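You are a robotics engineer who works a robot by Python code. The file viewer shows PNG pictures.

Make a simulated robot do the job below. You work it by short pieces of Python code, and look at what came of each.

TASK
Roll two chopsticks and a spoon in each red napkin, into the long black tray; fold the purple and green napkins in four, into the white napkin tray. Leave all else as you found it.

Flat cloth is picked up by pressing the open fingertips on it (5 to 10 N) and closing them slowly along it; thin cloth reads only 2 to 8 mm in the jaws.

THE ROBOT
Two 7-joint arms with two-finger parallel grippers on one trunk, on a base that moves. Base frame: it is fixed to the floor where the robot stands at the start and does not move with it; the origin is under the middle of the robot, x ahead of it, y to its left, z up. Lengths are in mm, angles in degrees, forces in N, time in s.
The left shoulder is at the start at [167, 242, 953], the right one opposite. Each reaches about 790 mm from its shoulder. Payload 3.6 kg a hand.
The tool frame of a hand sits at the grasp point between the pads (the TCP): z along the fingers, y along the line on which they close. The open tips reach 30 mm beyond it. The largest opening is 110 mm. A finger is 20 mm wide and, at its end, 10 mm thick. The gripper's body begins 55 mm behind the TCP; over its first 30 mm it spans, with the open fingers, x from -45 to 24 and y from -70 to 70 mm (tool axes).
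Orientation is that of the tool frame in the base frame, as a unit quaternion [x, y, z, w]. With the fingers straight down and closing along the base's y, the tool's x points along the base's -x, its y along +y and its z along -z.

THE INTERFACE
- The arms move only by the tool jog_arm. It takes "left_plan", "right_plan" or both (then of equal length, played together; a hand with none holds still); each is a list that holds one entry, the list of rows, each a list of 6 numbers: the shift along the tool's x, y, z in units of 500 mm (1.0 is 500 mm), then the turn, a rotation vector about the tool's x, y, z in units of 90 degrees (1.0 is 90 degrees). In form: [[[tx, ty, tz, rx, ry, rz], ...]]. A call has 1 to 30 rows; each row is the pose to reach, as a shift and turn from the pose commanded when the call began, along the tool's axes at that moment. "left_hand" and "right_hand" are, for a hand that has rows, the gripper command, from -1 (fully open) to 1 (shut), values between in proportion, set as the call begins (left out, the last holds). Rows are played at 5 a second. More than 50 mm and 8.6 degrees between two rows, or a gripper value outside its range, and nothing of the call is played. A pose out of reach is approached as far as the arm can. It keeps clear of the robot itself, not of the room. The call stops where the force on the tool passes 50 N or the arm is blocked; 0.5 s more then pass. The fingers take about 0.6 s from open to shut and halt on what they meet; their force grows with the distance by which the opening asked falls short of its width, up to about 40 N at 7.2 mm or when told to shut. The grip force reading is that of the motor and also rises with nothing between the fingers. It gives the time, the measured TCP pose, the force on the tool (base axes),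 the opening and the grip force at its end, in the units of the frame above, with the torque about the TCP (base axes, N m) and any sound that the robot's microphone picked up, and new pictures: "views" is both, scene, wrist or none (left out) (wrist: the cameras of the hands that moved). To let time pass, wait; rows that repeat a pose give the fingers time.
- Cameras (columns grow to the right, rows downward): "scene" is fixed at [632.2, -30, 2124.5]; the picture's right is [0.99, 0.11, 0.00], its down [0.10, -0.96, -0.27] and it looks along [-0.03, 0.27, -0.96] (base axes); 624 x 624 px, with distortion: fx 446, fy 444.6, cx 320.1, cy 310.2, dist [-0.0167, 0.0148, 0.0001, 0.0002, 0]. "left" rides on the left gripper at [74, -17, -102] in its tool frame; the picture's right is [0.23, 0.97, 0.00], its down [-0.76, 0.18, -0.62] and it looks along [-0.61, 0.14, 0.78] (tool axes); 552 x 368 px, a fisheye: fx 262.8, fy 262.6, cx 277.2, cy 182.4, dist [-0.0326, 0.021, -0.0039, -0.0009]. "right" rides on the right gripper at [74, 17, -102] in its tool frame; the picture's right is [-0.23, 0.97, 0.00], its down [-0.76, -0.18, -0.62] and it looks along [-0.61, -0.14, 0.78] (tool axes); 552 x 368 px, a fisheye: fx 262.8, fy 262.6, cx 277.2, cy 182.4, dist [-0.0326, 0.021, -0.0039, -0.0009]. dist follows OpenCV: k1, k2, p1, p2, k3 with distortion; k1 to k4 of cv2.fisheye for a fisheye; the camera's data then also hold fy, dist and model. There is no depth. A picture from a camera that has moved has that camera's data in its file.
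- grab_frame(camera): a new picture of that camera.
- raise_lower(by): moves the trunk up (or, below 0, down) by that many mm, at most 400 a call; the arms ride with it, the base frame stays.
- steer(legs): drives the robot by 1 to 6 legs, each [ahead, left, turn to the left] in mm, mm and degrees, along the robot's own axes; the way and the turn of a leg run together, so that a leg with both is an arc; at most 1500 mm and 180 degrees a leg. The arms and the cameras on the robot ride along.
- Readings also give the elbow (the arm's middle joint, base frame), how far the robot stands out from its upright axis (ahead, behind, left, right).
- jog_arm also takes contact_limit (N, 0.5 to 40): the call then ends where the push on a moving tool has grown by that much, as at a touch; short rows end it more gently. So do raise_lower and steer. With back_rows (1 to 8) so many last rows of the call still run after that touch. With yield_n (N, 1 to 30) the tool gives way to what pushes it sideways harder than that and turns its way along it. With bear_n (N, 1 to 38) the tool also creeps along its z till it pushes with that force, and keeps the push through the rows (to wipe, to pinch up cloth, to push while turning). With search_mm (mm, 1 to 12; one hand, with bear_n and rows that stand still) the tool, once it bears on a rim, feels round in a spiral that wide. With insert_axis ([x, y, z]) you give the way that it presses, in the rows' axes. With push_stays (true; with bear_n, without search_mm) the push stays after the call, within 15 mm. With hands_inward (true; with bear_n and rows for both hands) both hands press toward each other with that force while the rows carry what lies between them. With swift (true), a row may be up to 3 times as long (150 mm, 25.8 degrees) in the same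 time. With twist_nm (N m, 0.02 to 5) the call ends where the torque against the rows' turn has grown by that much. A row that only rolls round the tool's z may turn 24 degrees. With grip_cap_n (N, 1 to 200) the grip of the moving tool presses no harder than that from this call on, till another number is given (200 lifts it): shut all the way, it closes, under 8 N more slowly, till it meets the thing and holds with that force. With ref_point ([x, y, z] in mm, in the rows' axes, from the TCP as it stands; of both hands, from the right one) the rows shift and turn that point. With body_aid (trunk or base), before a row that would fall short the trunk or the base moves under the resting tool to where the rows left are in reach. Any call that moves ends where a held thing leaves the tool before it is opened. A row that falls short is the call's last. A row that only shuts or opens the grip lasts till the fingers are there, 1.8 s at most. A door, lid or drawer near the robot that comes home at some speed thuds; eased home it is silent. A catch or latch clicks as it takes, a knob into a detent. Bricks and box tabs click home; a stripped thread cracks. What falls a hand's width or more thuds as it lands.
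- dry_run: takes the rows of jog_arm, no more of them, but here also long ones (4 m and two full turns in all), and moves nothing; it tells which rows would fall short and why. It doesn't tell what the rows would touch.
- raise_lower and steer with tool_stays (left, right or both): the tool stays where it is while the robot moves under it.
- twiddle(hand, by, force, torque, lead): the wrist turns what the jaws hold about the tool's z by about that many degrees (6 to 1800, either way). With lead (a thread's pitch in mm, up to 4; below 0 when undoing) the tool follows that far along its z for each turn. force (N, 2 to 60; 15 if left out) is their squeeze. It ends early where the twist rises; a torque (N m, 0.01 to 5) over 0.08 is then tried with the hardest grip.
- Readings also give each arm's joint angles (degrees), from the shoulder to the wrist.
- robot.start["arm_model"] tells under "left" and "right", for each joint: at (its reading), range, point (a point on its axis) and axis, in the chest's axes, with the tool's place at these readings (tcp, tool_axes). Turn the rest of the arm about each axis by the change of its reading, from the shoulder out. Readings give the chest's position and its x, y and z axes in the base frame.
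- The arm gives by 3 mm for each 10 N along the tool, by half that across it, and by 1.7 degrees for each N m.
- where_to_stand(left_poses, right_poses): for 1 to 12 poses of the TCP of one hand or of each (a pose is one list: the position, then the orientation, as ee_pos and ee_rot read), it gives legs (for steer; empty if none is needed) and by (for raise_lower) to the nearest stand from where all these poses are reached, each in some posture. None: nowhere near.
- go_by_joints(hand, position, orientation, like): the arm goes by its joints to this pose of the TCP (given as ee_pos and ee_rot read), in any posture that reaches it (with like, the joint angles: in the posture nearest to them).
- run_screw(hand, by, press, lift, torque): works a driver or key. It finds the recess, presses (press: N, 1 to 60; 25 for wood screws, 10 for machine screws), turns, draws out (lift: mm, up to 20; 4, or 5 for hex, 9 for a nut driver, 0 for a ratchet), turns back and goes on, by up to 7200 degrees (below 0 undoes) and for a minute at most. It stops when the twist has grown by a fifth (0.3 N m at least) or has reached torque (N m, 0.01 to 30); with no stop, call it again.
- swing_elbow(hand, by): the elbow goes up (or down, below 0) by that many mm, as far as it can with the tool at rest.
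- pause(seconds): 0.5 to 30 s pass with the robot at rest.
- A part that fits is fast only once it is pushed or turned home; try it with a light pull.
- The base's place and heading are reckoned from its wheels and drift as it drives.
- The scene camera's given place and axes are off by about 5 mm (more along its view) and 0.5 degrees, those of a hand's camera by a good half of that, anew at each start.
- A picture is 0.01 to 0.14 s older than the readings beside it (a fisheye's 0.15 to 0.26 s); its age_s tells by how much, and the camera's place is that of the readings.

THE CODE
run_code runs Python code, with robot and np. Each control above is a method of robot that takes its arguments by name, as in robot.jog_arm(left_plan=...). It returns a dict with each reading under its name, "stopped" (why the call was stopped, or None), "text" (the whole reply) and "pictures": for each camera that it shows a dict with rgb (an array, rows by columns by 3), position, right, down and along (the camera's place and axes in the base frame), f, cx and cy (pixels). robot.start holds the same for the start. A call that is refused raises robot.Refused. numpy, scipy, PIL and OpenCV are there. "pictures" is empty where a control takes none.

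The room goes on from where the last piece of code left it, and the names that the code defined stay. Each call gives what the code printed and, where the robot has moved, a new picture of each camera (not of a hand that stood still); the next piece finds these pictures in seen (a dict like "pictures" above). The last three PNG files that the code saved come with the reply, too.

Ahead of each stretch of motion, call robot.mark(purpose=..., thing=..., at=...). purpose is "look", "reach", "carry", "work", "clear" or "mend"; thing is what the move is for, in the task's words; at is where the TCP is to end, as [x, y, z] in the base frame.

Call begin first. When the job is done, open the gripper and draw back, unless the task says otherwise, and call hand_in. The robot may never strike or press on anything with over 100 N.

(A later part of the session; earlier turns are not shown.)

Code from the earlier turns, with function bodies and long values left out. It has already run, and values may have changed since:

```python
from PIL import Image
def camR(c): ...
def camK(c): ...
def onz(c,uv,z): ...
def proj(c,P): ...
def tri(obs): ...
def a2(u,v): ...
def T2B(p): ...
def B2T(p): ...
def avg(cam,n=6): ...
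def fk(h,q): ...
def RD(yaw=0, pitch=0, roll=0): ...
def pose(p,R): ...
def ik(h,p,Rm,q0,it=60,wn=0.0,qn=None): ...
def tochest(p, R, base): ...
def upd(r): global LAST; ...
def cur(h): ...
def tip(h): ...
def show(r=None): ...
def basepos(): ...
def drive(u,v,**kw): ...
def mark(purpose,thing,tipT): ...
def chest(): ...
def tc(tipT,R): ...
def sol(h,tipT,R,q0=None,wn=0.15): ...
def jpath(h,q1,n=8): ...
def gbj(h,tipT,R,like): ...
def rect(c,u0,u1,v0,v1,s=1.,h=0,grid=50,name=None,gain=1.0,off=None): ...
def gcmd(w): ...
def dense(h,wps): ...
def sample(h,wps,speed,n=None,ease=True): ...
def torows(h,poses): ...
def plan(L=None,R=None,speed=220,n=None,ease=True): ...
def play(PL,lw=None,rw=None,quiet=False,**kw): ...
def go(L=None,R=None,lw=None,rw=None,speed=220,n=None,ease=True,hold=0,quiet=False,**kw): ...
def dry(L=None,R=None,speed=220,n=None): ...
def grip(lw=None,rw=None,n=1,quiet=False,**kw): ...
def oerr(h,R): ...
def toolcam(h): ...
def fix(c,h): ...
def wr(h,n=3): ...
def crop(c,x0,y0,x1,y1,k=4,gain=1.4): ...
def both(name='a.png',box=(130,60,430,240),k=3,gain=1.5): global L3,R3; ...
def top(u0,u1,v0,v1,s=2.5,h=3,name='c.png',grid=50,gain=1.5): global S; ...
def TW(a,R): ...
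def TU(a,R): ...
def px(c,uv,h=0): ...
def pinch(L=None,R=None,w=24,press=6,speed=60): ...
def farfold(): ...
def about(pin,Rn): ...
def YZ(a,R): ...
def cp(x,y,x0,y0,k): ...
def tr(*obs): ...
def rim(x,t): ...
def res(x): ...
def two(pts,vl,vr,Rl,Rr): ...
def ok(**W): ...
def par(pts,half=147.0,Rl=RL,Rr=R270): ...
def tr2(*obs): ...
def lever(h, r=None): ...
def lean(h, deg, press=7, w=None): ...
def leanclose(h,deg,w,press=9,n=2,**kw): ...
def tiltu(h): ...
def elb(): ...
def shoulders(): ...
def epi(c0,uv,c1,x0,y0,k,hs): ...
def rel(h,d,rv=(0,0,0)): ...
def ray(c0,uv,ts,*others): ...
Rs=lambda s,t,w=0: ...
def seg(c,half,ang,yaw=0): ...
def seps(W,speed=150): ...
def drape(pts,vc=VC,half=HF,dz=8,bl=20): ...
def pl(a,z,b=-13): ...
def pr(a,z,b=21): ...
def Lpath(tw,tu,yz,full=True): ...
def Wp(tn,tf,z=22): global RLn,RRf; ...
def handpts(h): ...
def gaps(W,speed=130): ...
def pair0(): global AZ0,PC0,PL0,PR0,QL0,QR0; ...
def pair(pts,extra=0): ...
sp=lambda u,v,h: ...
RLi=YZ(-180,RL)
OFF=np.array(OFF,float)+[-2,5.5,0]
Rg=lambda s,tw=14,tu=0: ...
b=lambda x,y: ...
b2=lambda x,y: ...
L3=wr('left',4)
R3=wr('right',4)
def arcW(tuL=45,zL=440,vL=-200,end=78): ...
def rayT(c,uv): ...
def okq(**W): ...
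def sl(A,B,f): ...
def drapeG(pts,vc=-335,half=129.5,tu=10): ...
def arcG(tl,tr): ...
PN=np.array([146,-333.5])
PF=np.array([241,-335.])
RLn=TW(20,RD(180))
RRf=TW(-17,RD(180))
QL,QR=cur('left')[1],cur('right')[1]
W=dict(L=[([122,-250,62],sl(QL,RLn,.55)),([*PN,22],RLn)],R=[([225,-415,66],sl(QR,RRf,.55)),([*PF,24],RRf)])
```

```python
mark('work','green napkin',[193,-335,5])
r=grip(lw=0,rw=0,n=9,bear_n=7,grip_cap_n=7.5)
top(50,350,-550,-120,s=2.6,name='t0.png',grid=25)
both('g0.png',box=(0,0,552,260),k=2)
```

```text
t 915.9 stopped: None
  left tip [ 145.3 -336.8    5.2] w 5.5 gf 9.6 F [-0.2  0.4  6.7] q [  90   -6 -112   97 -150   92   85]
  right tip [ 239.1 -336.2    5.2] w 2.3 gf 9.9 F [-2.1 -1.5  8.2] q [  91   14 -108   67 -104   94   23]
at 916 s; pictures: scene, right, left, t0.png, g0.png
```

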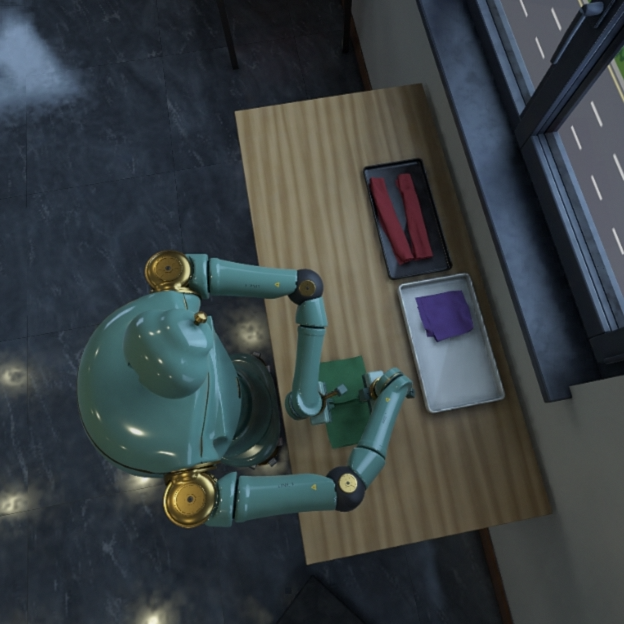

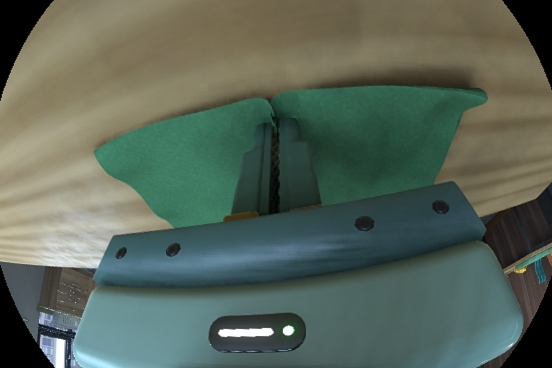

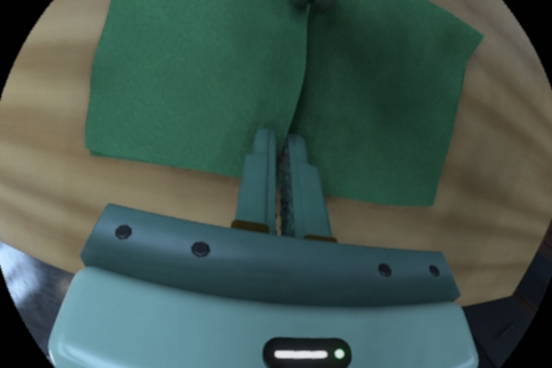

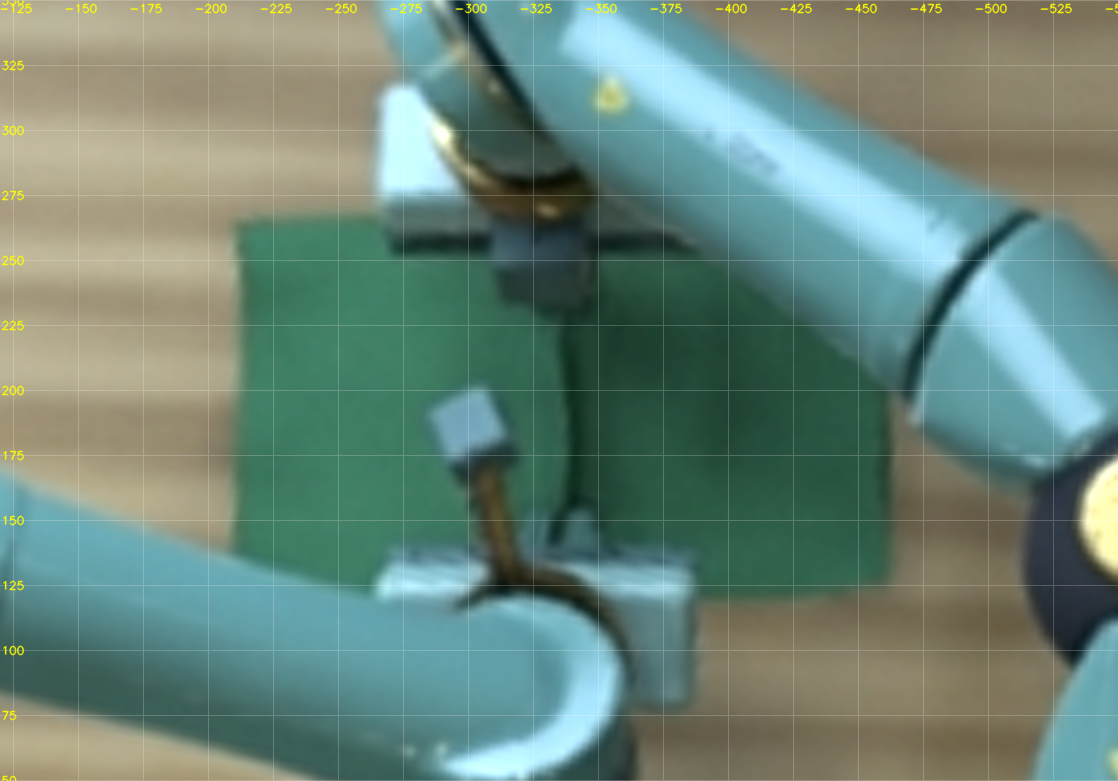

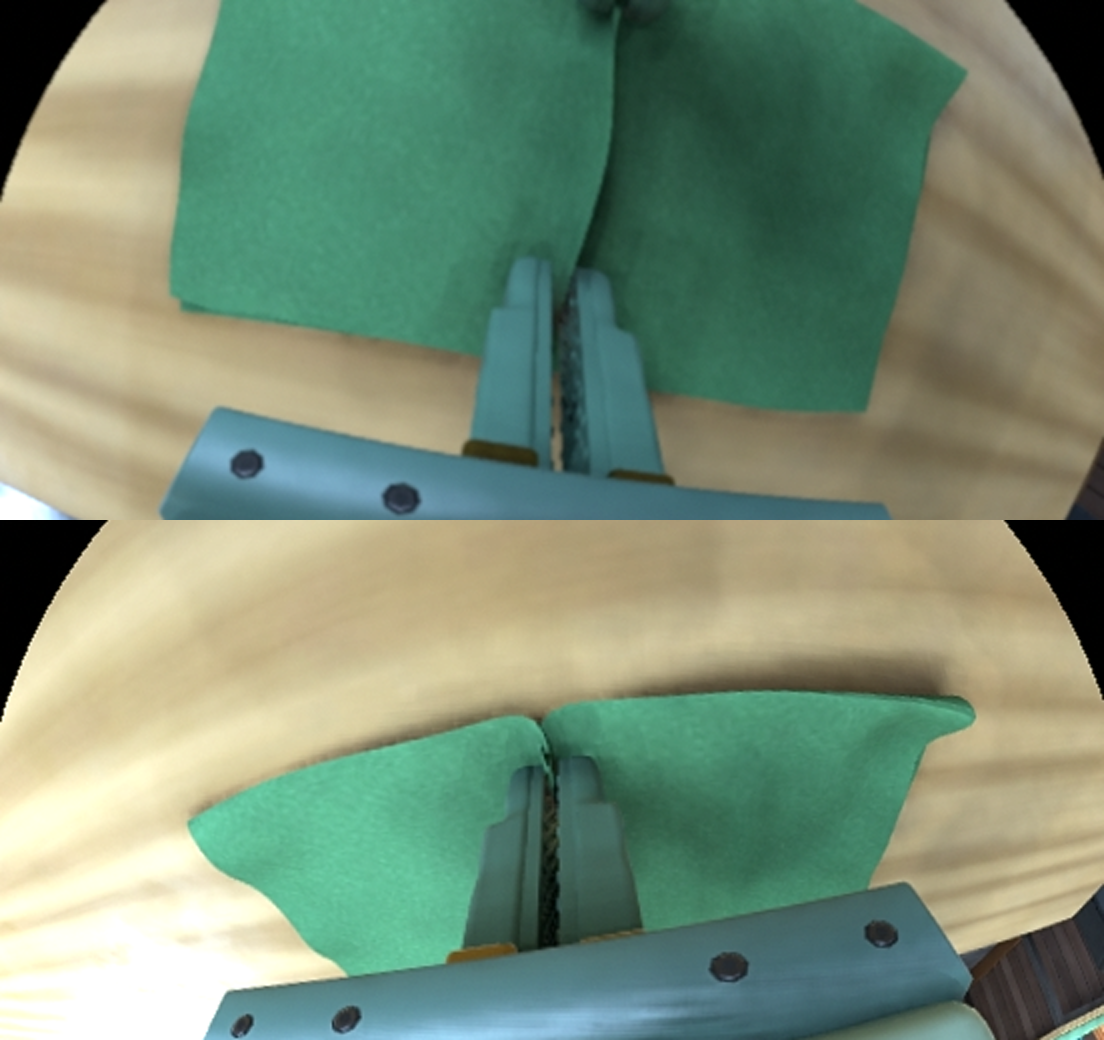

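```python
pair0()
W=pair([(PC0+[0,0,40],AZ0,0),(PC0+[6,0,150],AZ0,0)])
print(gaps(W))
if ok(**W):
    mark('work','green napkin',PC0+[6,0,150])
    r=go(**W,speed=90,hold=1)
    both('g0.png',box=(0,0,552,260),k=2)
```

```text
[ 192.2 -336.5    5.2] 46.913569935030395 0.41146881043196926
[31, 31, 31, 31, 31, 31, 31]
5 every row is in reach
t 918.4 stopped: None
  left tip [ 153.5 -336.   154.3] w 5.4 gf 9.0 F [ 0.1 -0.  -0.8] q [ 107   -3  -99  105 -136  103   77]
  right tip [ 245.2 -334.5  152.1] w 2.5 gf 8.9 F [-0.4 -0.5  0.5] q [ 108   16 -105   75 -100  108   20]
at 919 s; pictures: scene, right, left, g0.png
```

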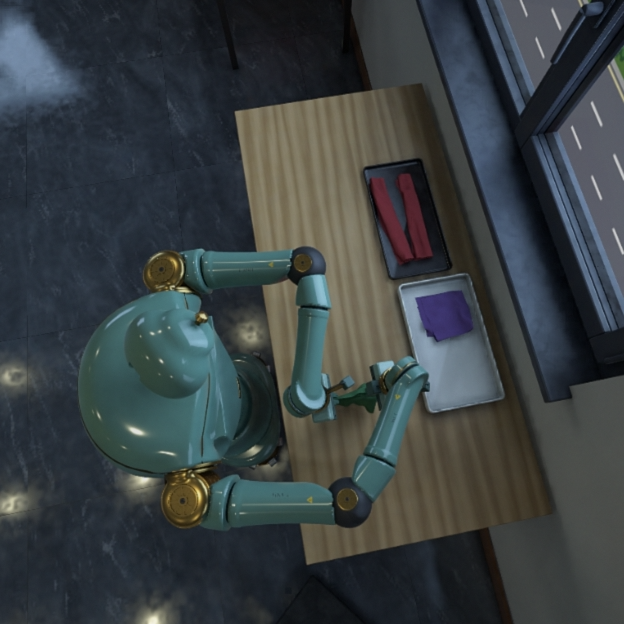

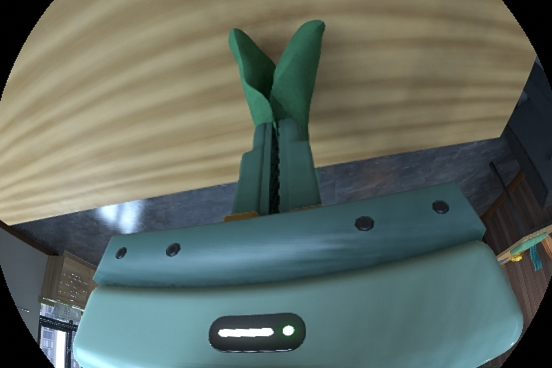

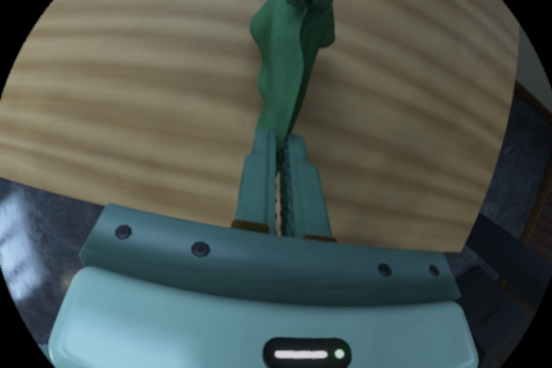

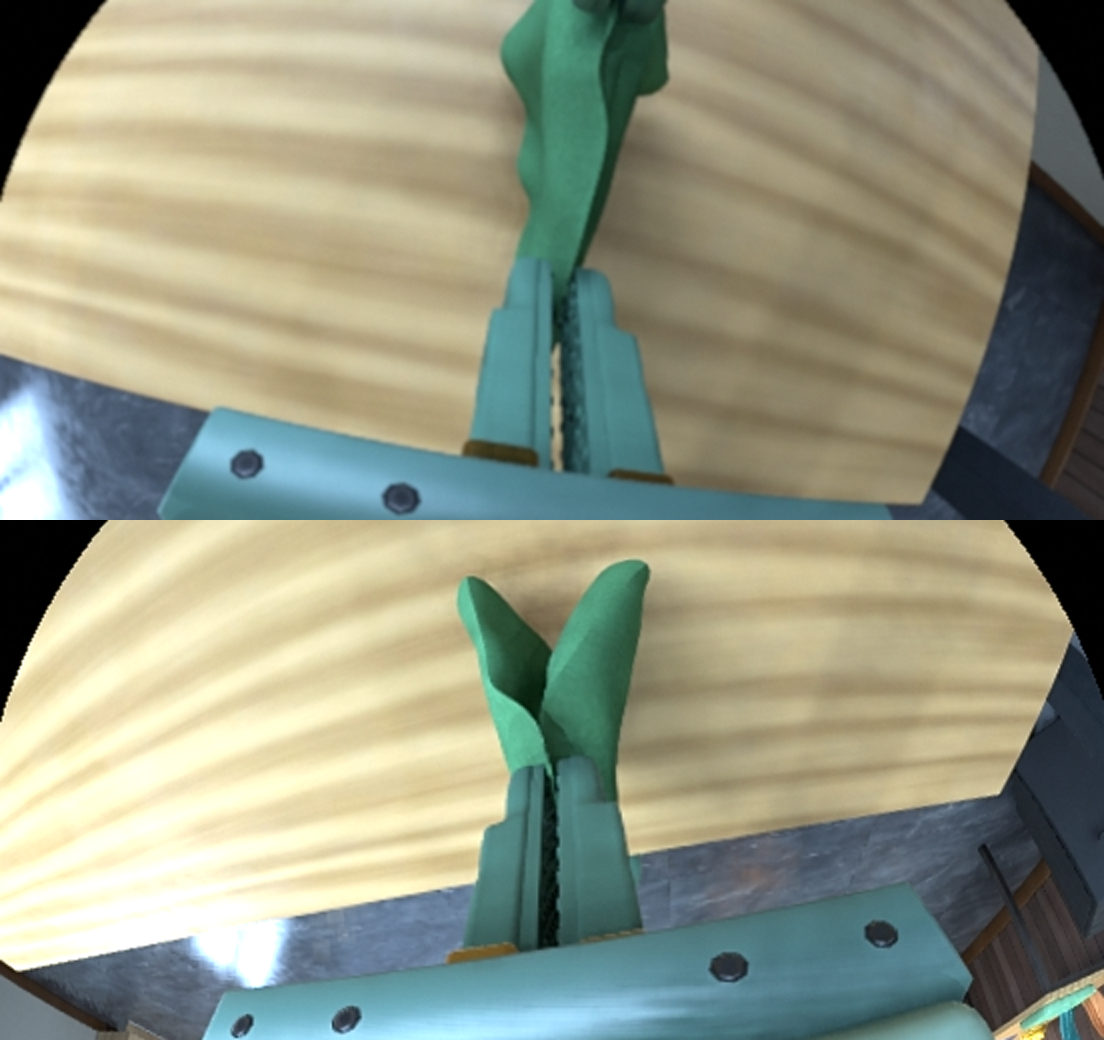

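```python
pair0()
W=pair([([245,-328,158],-30,4),([295,-318,158],-62,8),([338,-309,152],-90,12)])
print(gaps(W),seps(W))
if ok(**W):
    mark('carry','green napkin',[338,-309,152])
    r=go(**W,speed=150,hold=1)
    if not r['stopped']:
        r=upd(robot.raise_lower(by=-200,tool_stays='both'));show(r);print(elb())
    both('g0.png',box=(0,0,552,260),k=2)
```

```text
[ 199.3 -335.2  153.2] 45.904624129974636 0.9759151081553996
[29, 29, 29, 29, 29, 29, 29, 29, 29, 29, 29, 29, 29] [92, 92, 92, 92, 92, 92, 92, 92, 92, 91, 91, 92, 92]
13 every row is in reach
t 923.3 stopped: None
  left tip [ 335.9 -263.7  151.4] w 5.1 gf 7.4 F [-0.2  0.2 -0.1] q [ 104   16 -101   77 -103   69  -51]
  right tip [ 335.1 -356.2  151.9] w 2.5 gf 9.2 F [ 0.5  0.  -0.7] q [  98   33  -90   88 -115   80  121]
t 927.0 stopped: None
  left tip [ 335.3 -263.4  153.2] w 5.1 gf 7.5 F [-0.7 -0.1 -0.4] q [140  20 -90  90 -98  91 -48]
  right tip [ 335.3 -356.7  152.1] w 2.5 gf 9.2 F [ 0.3 -0.2  0.7] q [ 133   38  -80  100 -108  105  122]
[array([181.,  71., 299.]), array([ 158., -662.,  265.])]
at 927 s; pictures: scene, right, left, g0.png
```

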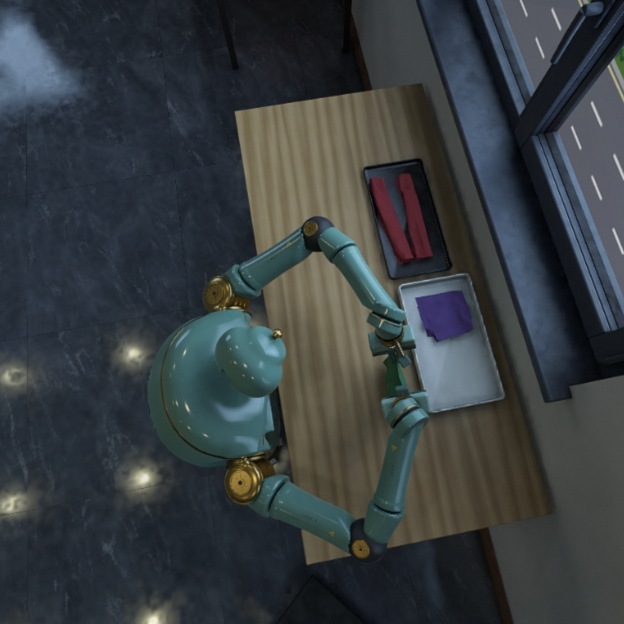

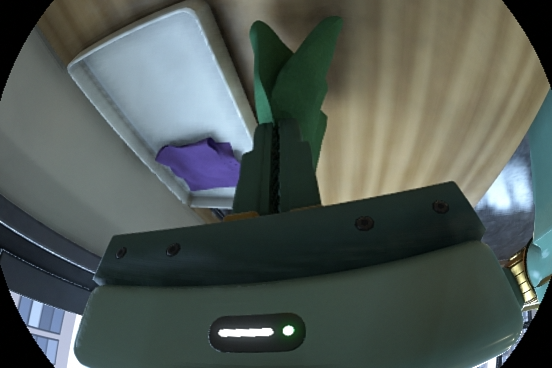

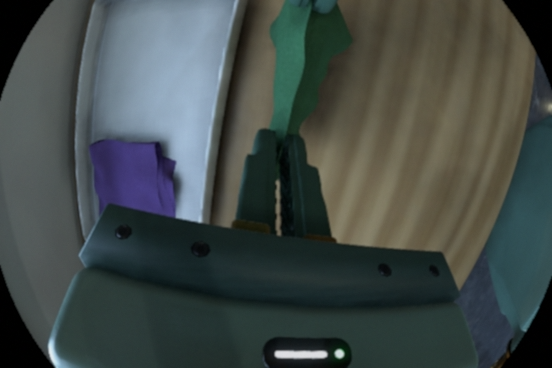

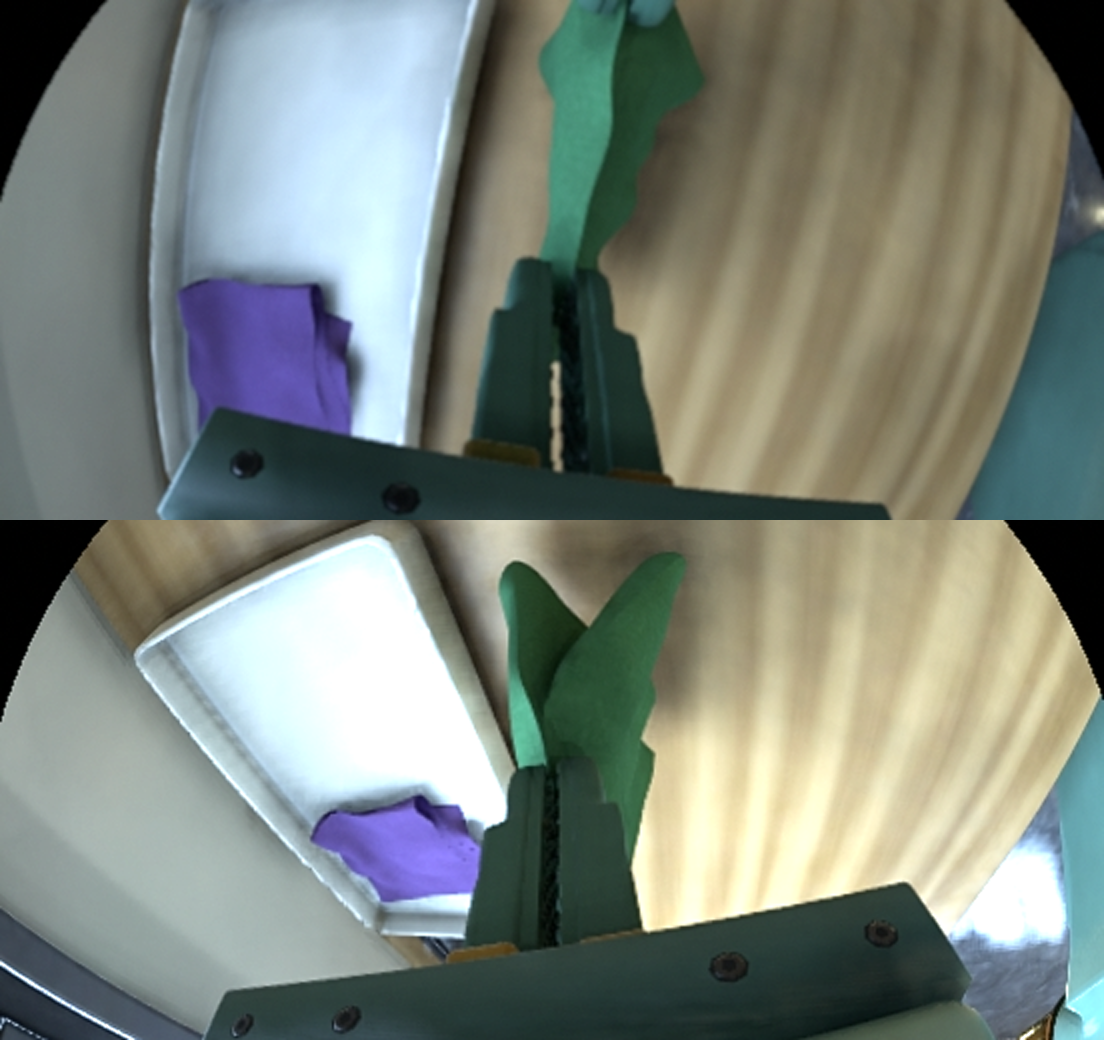

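```python
pair0();VC=-309
P1=[(375,141,13),(430,135,15),(490,118,20),(535,78,27)]
P2=[(560,48,32),(578,25,36)]
P3=[(584,28,37),(592,32,39),(613,39,45),(625,54,50),(615,85,50)]
def PW(P): return pair([([u,VC,z],-90,t-12) for u,z,t in P])
print(ok(**PW(P1+P2)),ok(**PW(P1+P2+P3)))
if okq(**PW(P1+P2)):
    mark('carry','green napkin',[560,VC,48])
    r=go(**PW(P1+P2[:1]),speed=90,hold=1)
    top(380,700,-480,-20,s=2.4,name='t0.png',grid=25)
    both('g0.png',box=(0,0,552,260),k=2)
```

```text
[ 335.3 -310.   152.6] 46.64914596993495 -89.99283026553269
8 every row is in reach
10 every row is in reach
True True
t 930.9 stopped: None
  left tip [ 562.  -262.2   46.9] w 5.1 gf 7.5 F [ 0.5  0.2 -0.3] q [ 122    4  -94   46 -105   66  -71]
  right tip [ 562.6 -356.1   48.1] w 2.5 gf 9.5 F [-0.8 -0.1  0.6] q [ 116   21  -82   61 -120   74  106]
at 932 s; pictures: scene, right, left, t0.png, g0.png
```

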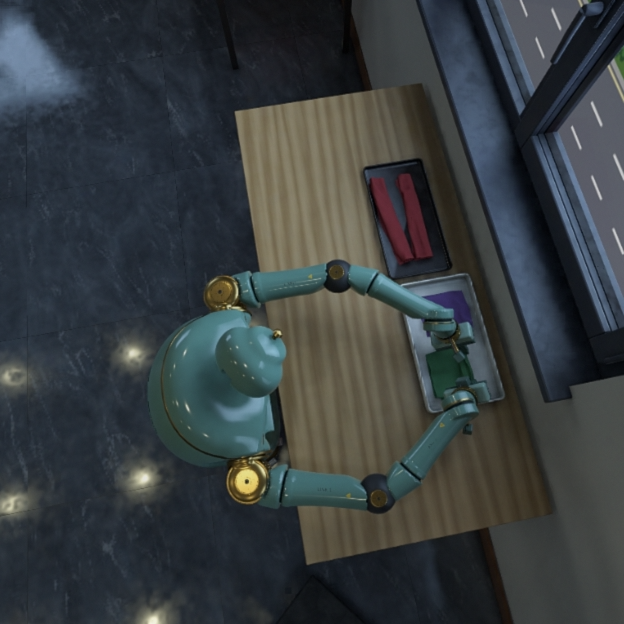

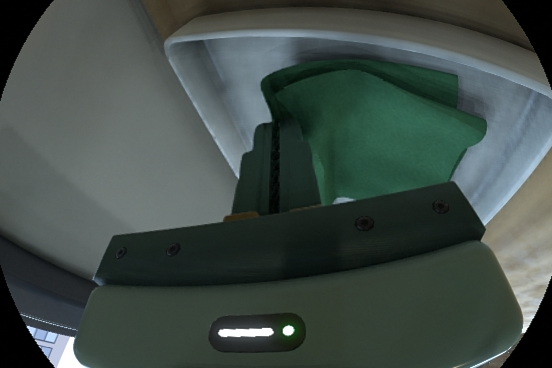

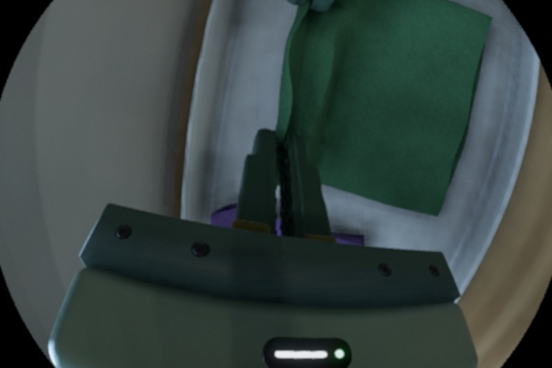

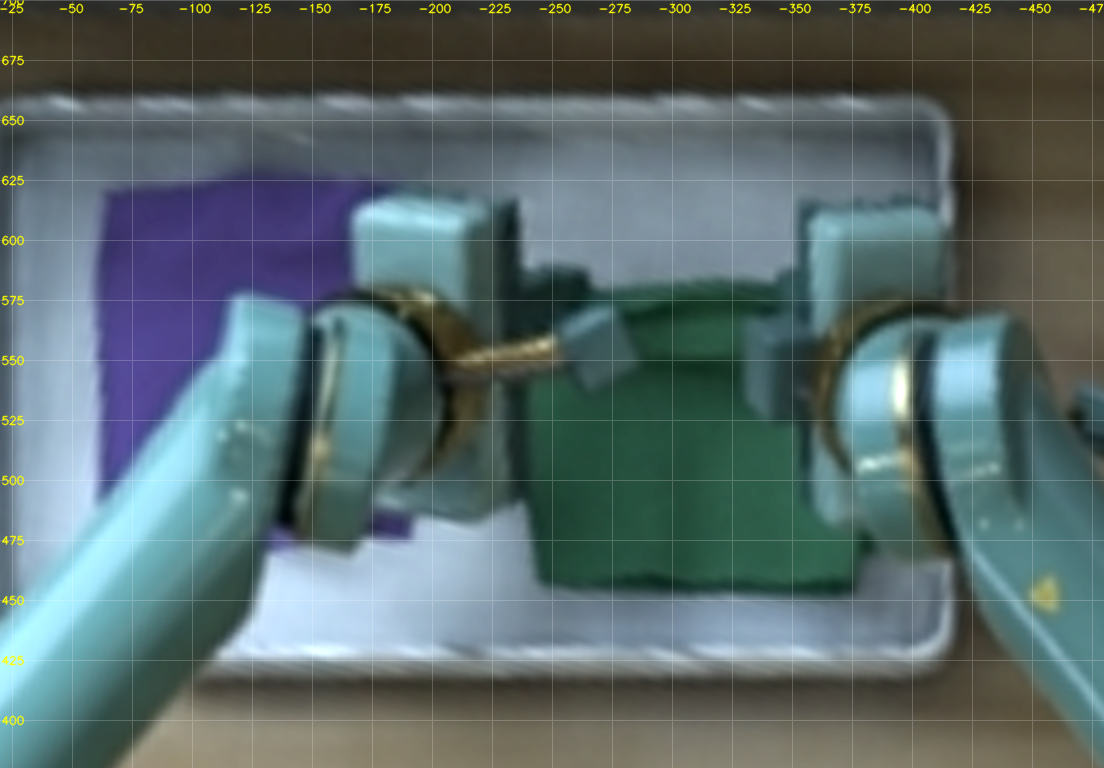

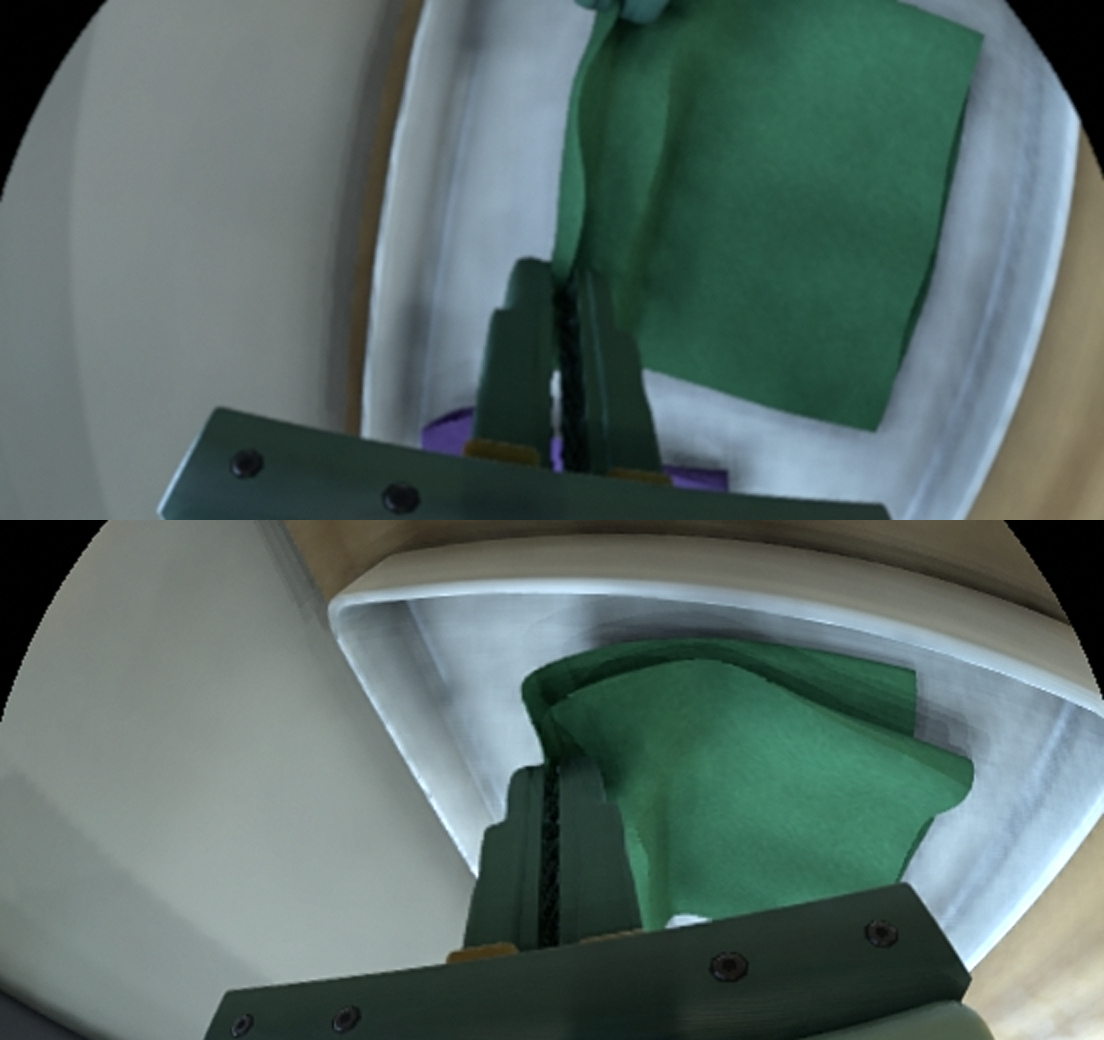

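```python
P2=[(585,24,36)];P3=[(590,27,37),(598,31,39),(618,38,45),(629,54,50),(612,88,48)]
if ok(**PW(P2+P3)):
    mark('carry','green napkin',[585,VC,24])
    r=go(**PW(P2),speed=70)
    if not r['stopped']:
        mark('clear','green napkin',[612,VC,88])
        r=go(**PW(P3),lw=30,rw=30,n=11,hold=1)
    top(380,700,-480,-20,s=2.4,name='t0.png',grid=25)
    both('g0.png',box=(0,0,552,260),k=2)
```

```text
5 every row is in reach
t 932.9 stopped: None
  left tip [ 583.4 -264.2   24.1] w 5.1 gf 8.9 F [-0.3  0.1  0.8] q [ 118    1  -94   40 -106   59  -73]
  right tip [ 581.8 -354.1   24.2] w 2.6 gf 10.1 F [-1.2 -0.2  0.7] q [ 112   20  -81   59 -122   66  107]
t 935.8 stopped: None
  left tip [ 613.3 -263.4   87.5] w 30.0 gf 0.1 F [ 0.4  0.1 -0.1] q [ 122    2  -94   42 -111   51  -68]
  right tip [ 612.7 -357.    86.5] w 30.4 gf 0.0 F [ 0.1 -0.1 -0.4] q [ 115   20  -79   58 -127   60  109]
at 936 s; pictures: scene, right, left, t0.png, g0.png
```

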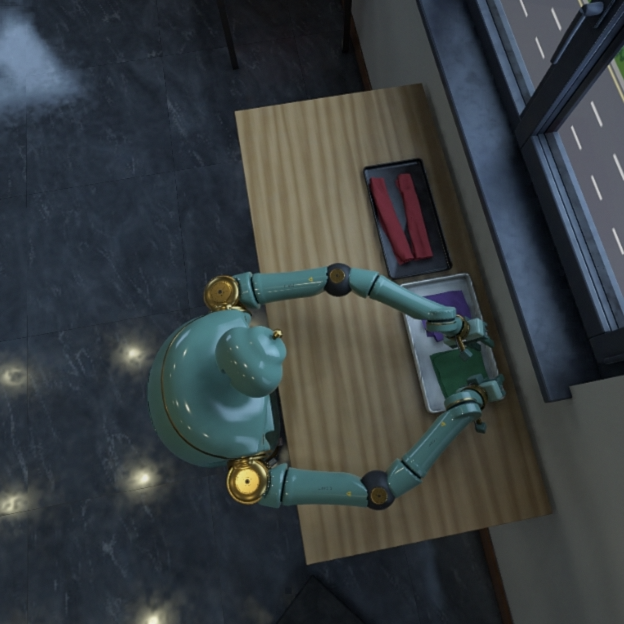

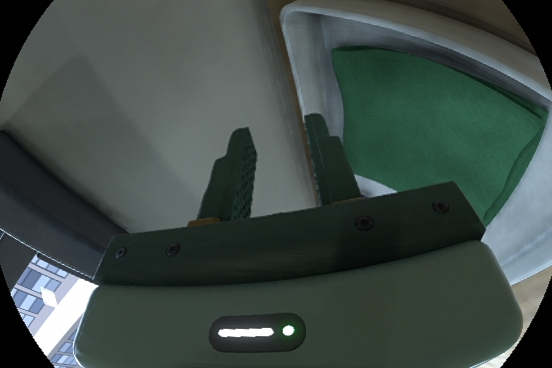

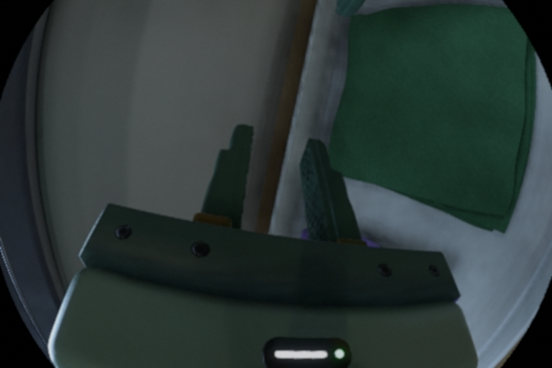

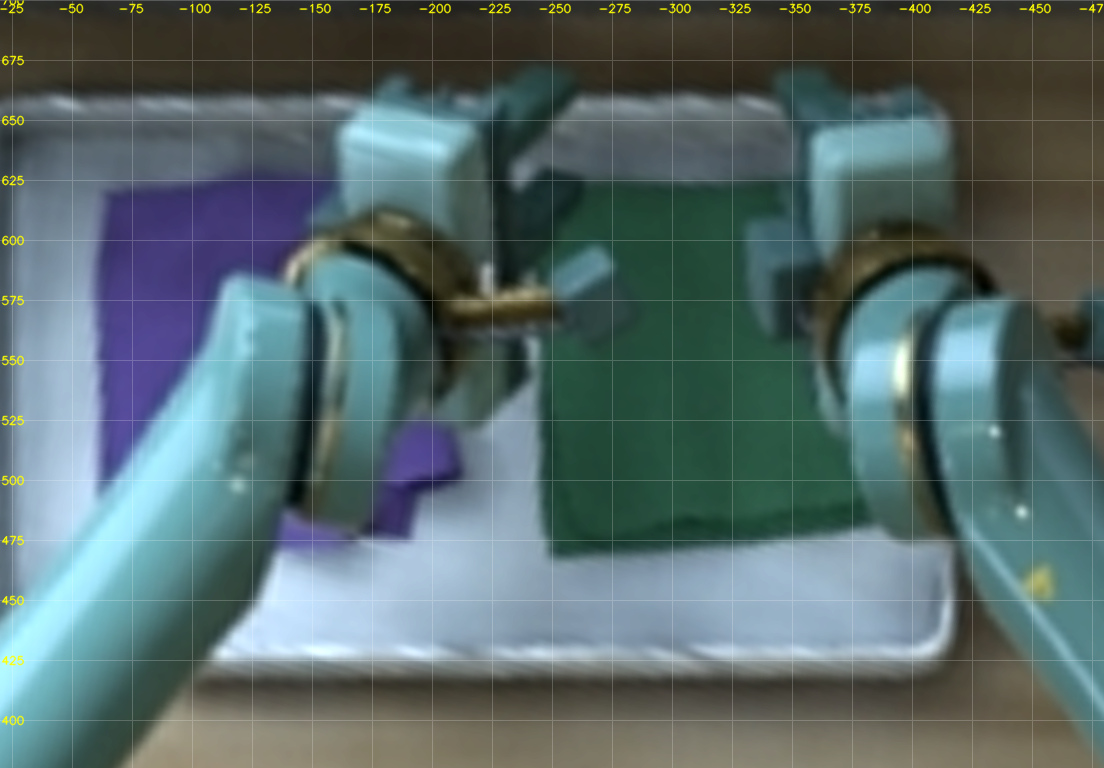

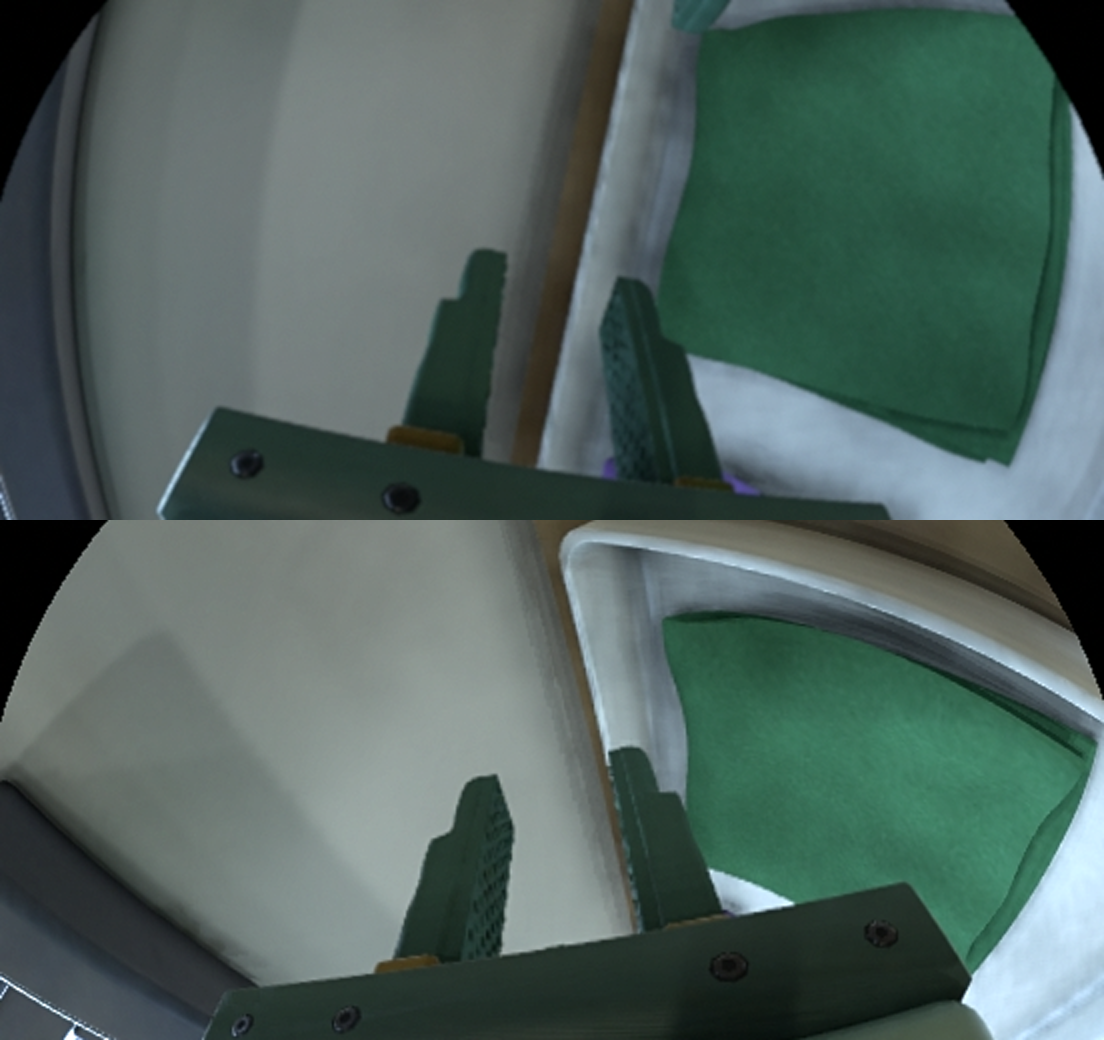

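```python
W=dict(L=[([560,-190,135],TW(36,TU(-14,RLi))),([500,-75,150],TW(18,TU(-6,RLi)))],R=[([520,-420,150],sl(cur('right')[1],TW(15,RD(150)),.5)),([330,-500,200],TW(15,RD(150)))])
print(gaps(W))
if ok(**W):
    mark('clear','green napkin',[500,-75,150])
    r=go(**W,speed=220,rw=60,hold=1)
    L3=wr('left',5)
    Image.fromarray(crop(L3,120,0,440,220,k=4,gain=1.6)).save('a.png')
    top(380,700,-480,-20,s=2.4,name='t0.png',grid=25)
```

```text
[39, 60, 80, 93, 104, 120, 139, 157, 179, 202, 227, 253, 280, 293]
10 every row is in reach
t 938.2 stopped: None
  left tip [500.9 -72.6 150.6] w 30.0 gf 0.1 F [-0.5  0.8  0.3] q [ 141   22 -105   56 -101   98  -88]
  right tip [ 330.  -498.   196.1] w 59.8 gf 0.0 F [0.4 0.9 0.3] q [ 156   47 -101   99 -111  118   42]
at 938 s; pictures: scene, right, left, a.png, t0.png
```

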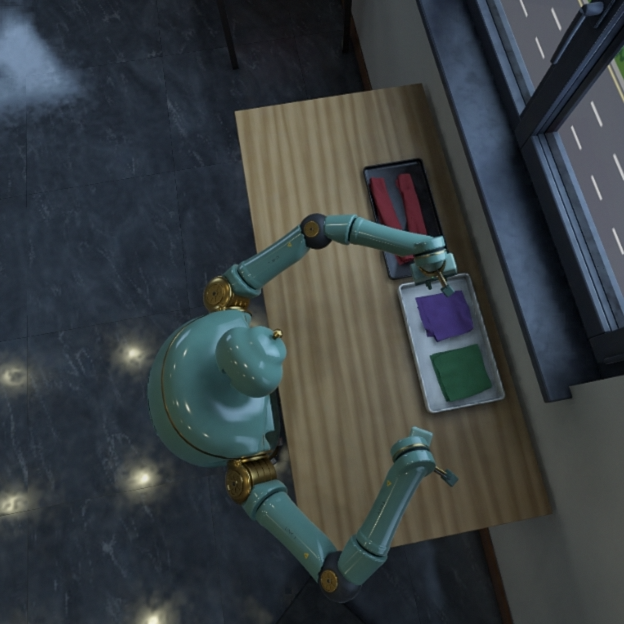

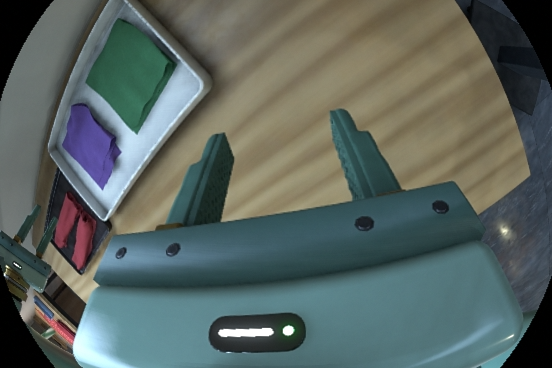

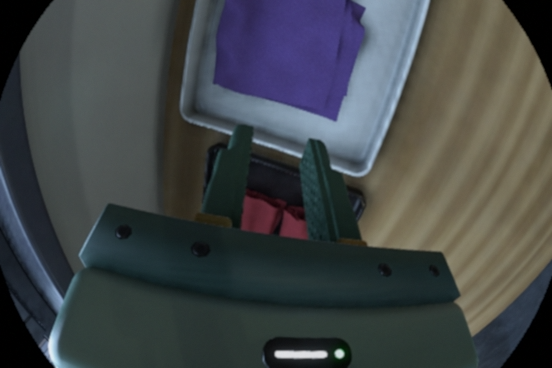

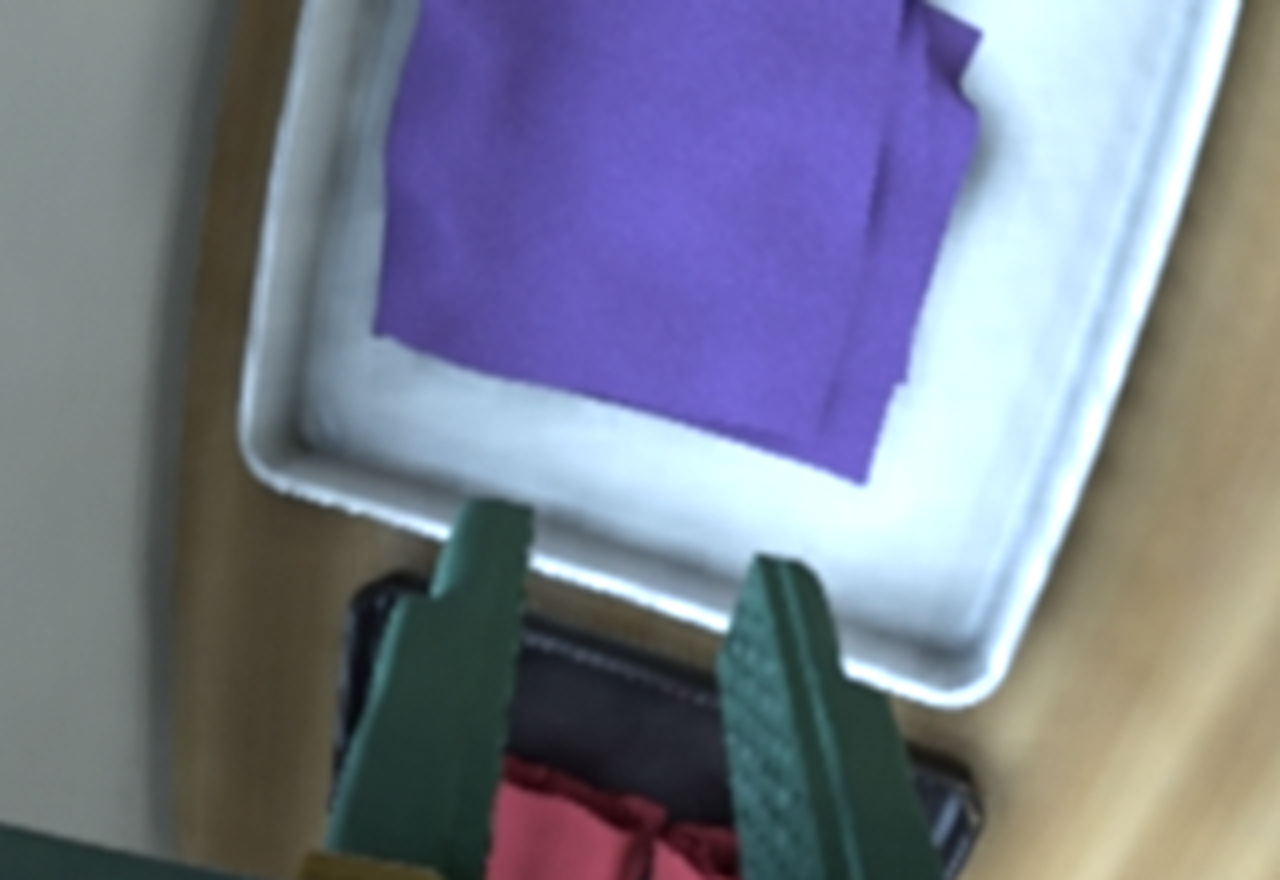

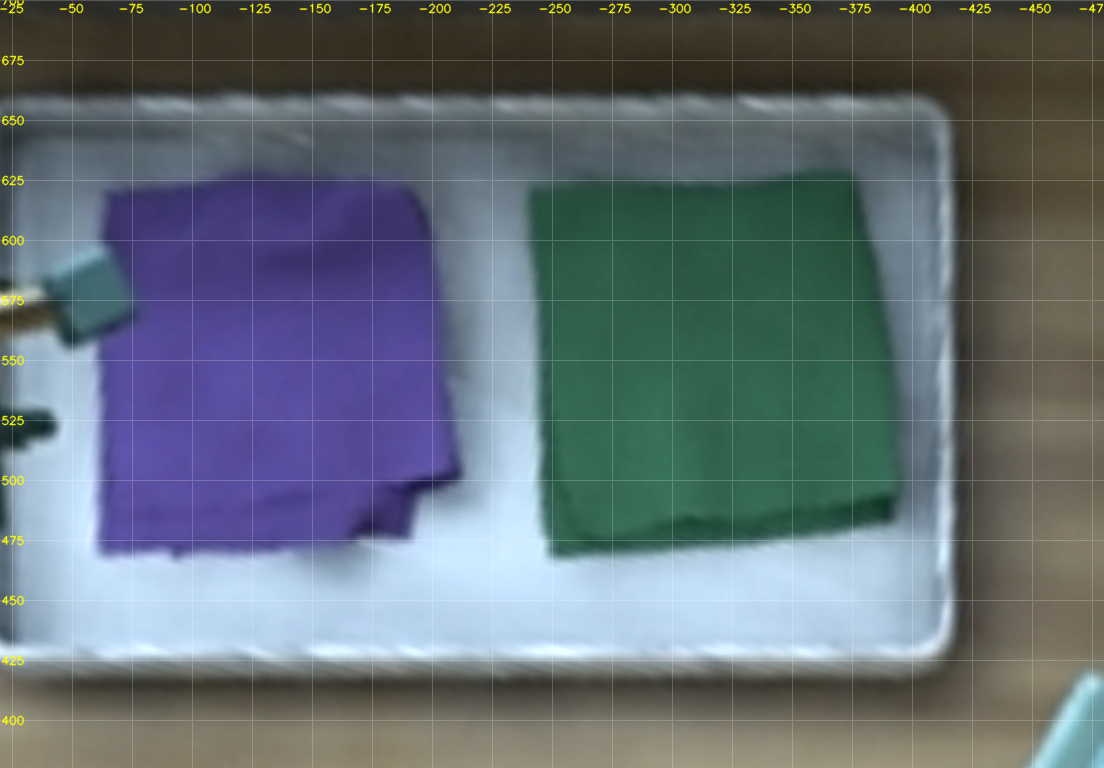

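```python
W=dict(L=[([320,60,205],TW(18,YZ(60,RLi)))])
if ok(**W):
    mark('clear','green napkin',[320,60,205])
    r=go(**W,speed=220,lw=60,hold=1)
    L3=wr('left',5)
    Image.fromarray(crop(L3,0,0,552,230,k=2,gain=1.5)).save('a.png')
    S=avg('scene',8)
    rect(robot.start['pictures']['scene'],0,720,-760,760,0.8,h=3,name='s0.png',gain=1.4,grid=100)
    rect(S,0,720,-760,760,0.8,h=3,name='s1.png',gain=1.4,grid=100)
    Image.fromarray(np.vstack([np.array(Image.open('s0.png')),np.array(Image.open('s1.png'))])).save('cmp.png')
    rect(S,370,650,-20,420,2.6,h=15,name='t0.png',gain=1.7,grid=50)
    Image.open('a.png').save('a.png')
```

```text
9 every row is in reach
t 940.4 stopped: None
  left tip [321.8  61.4 205.7] w 60.3 gf 0.0 F [-0.7  0.2  0.6] q [ 155   57  -97  101 -119  124  -29]
  right tip [ 330.  -498.   196.2] w 59.8 gf 0.0 F [ 0.3  0.4 -0.4] q [ 155   47 -101   99 -111  118   42]
at 940 s; pictures: scene, left, cmp.png, t0.png, a.png
```

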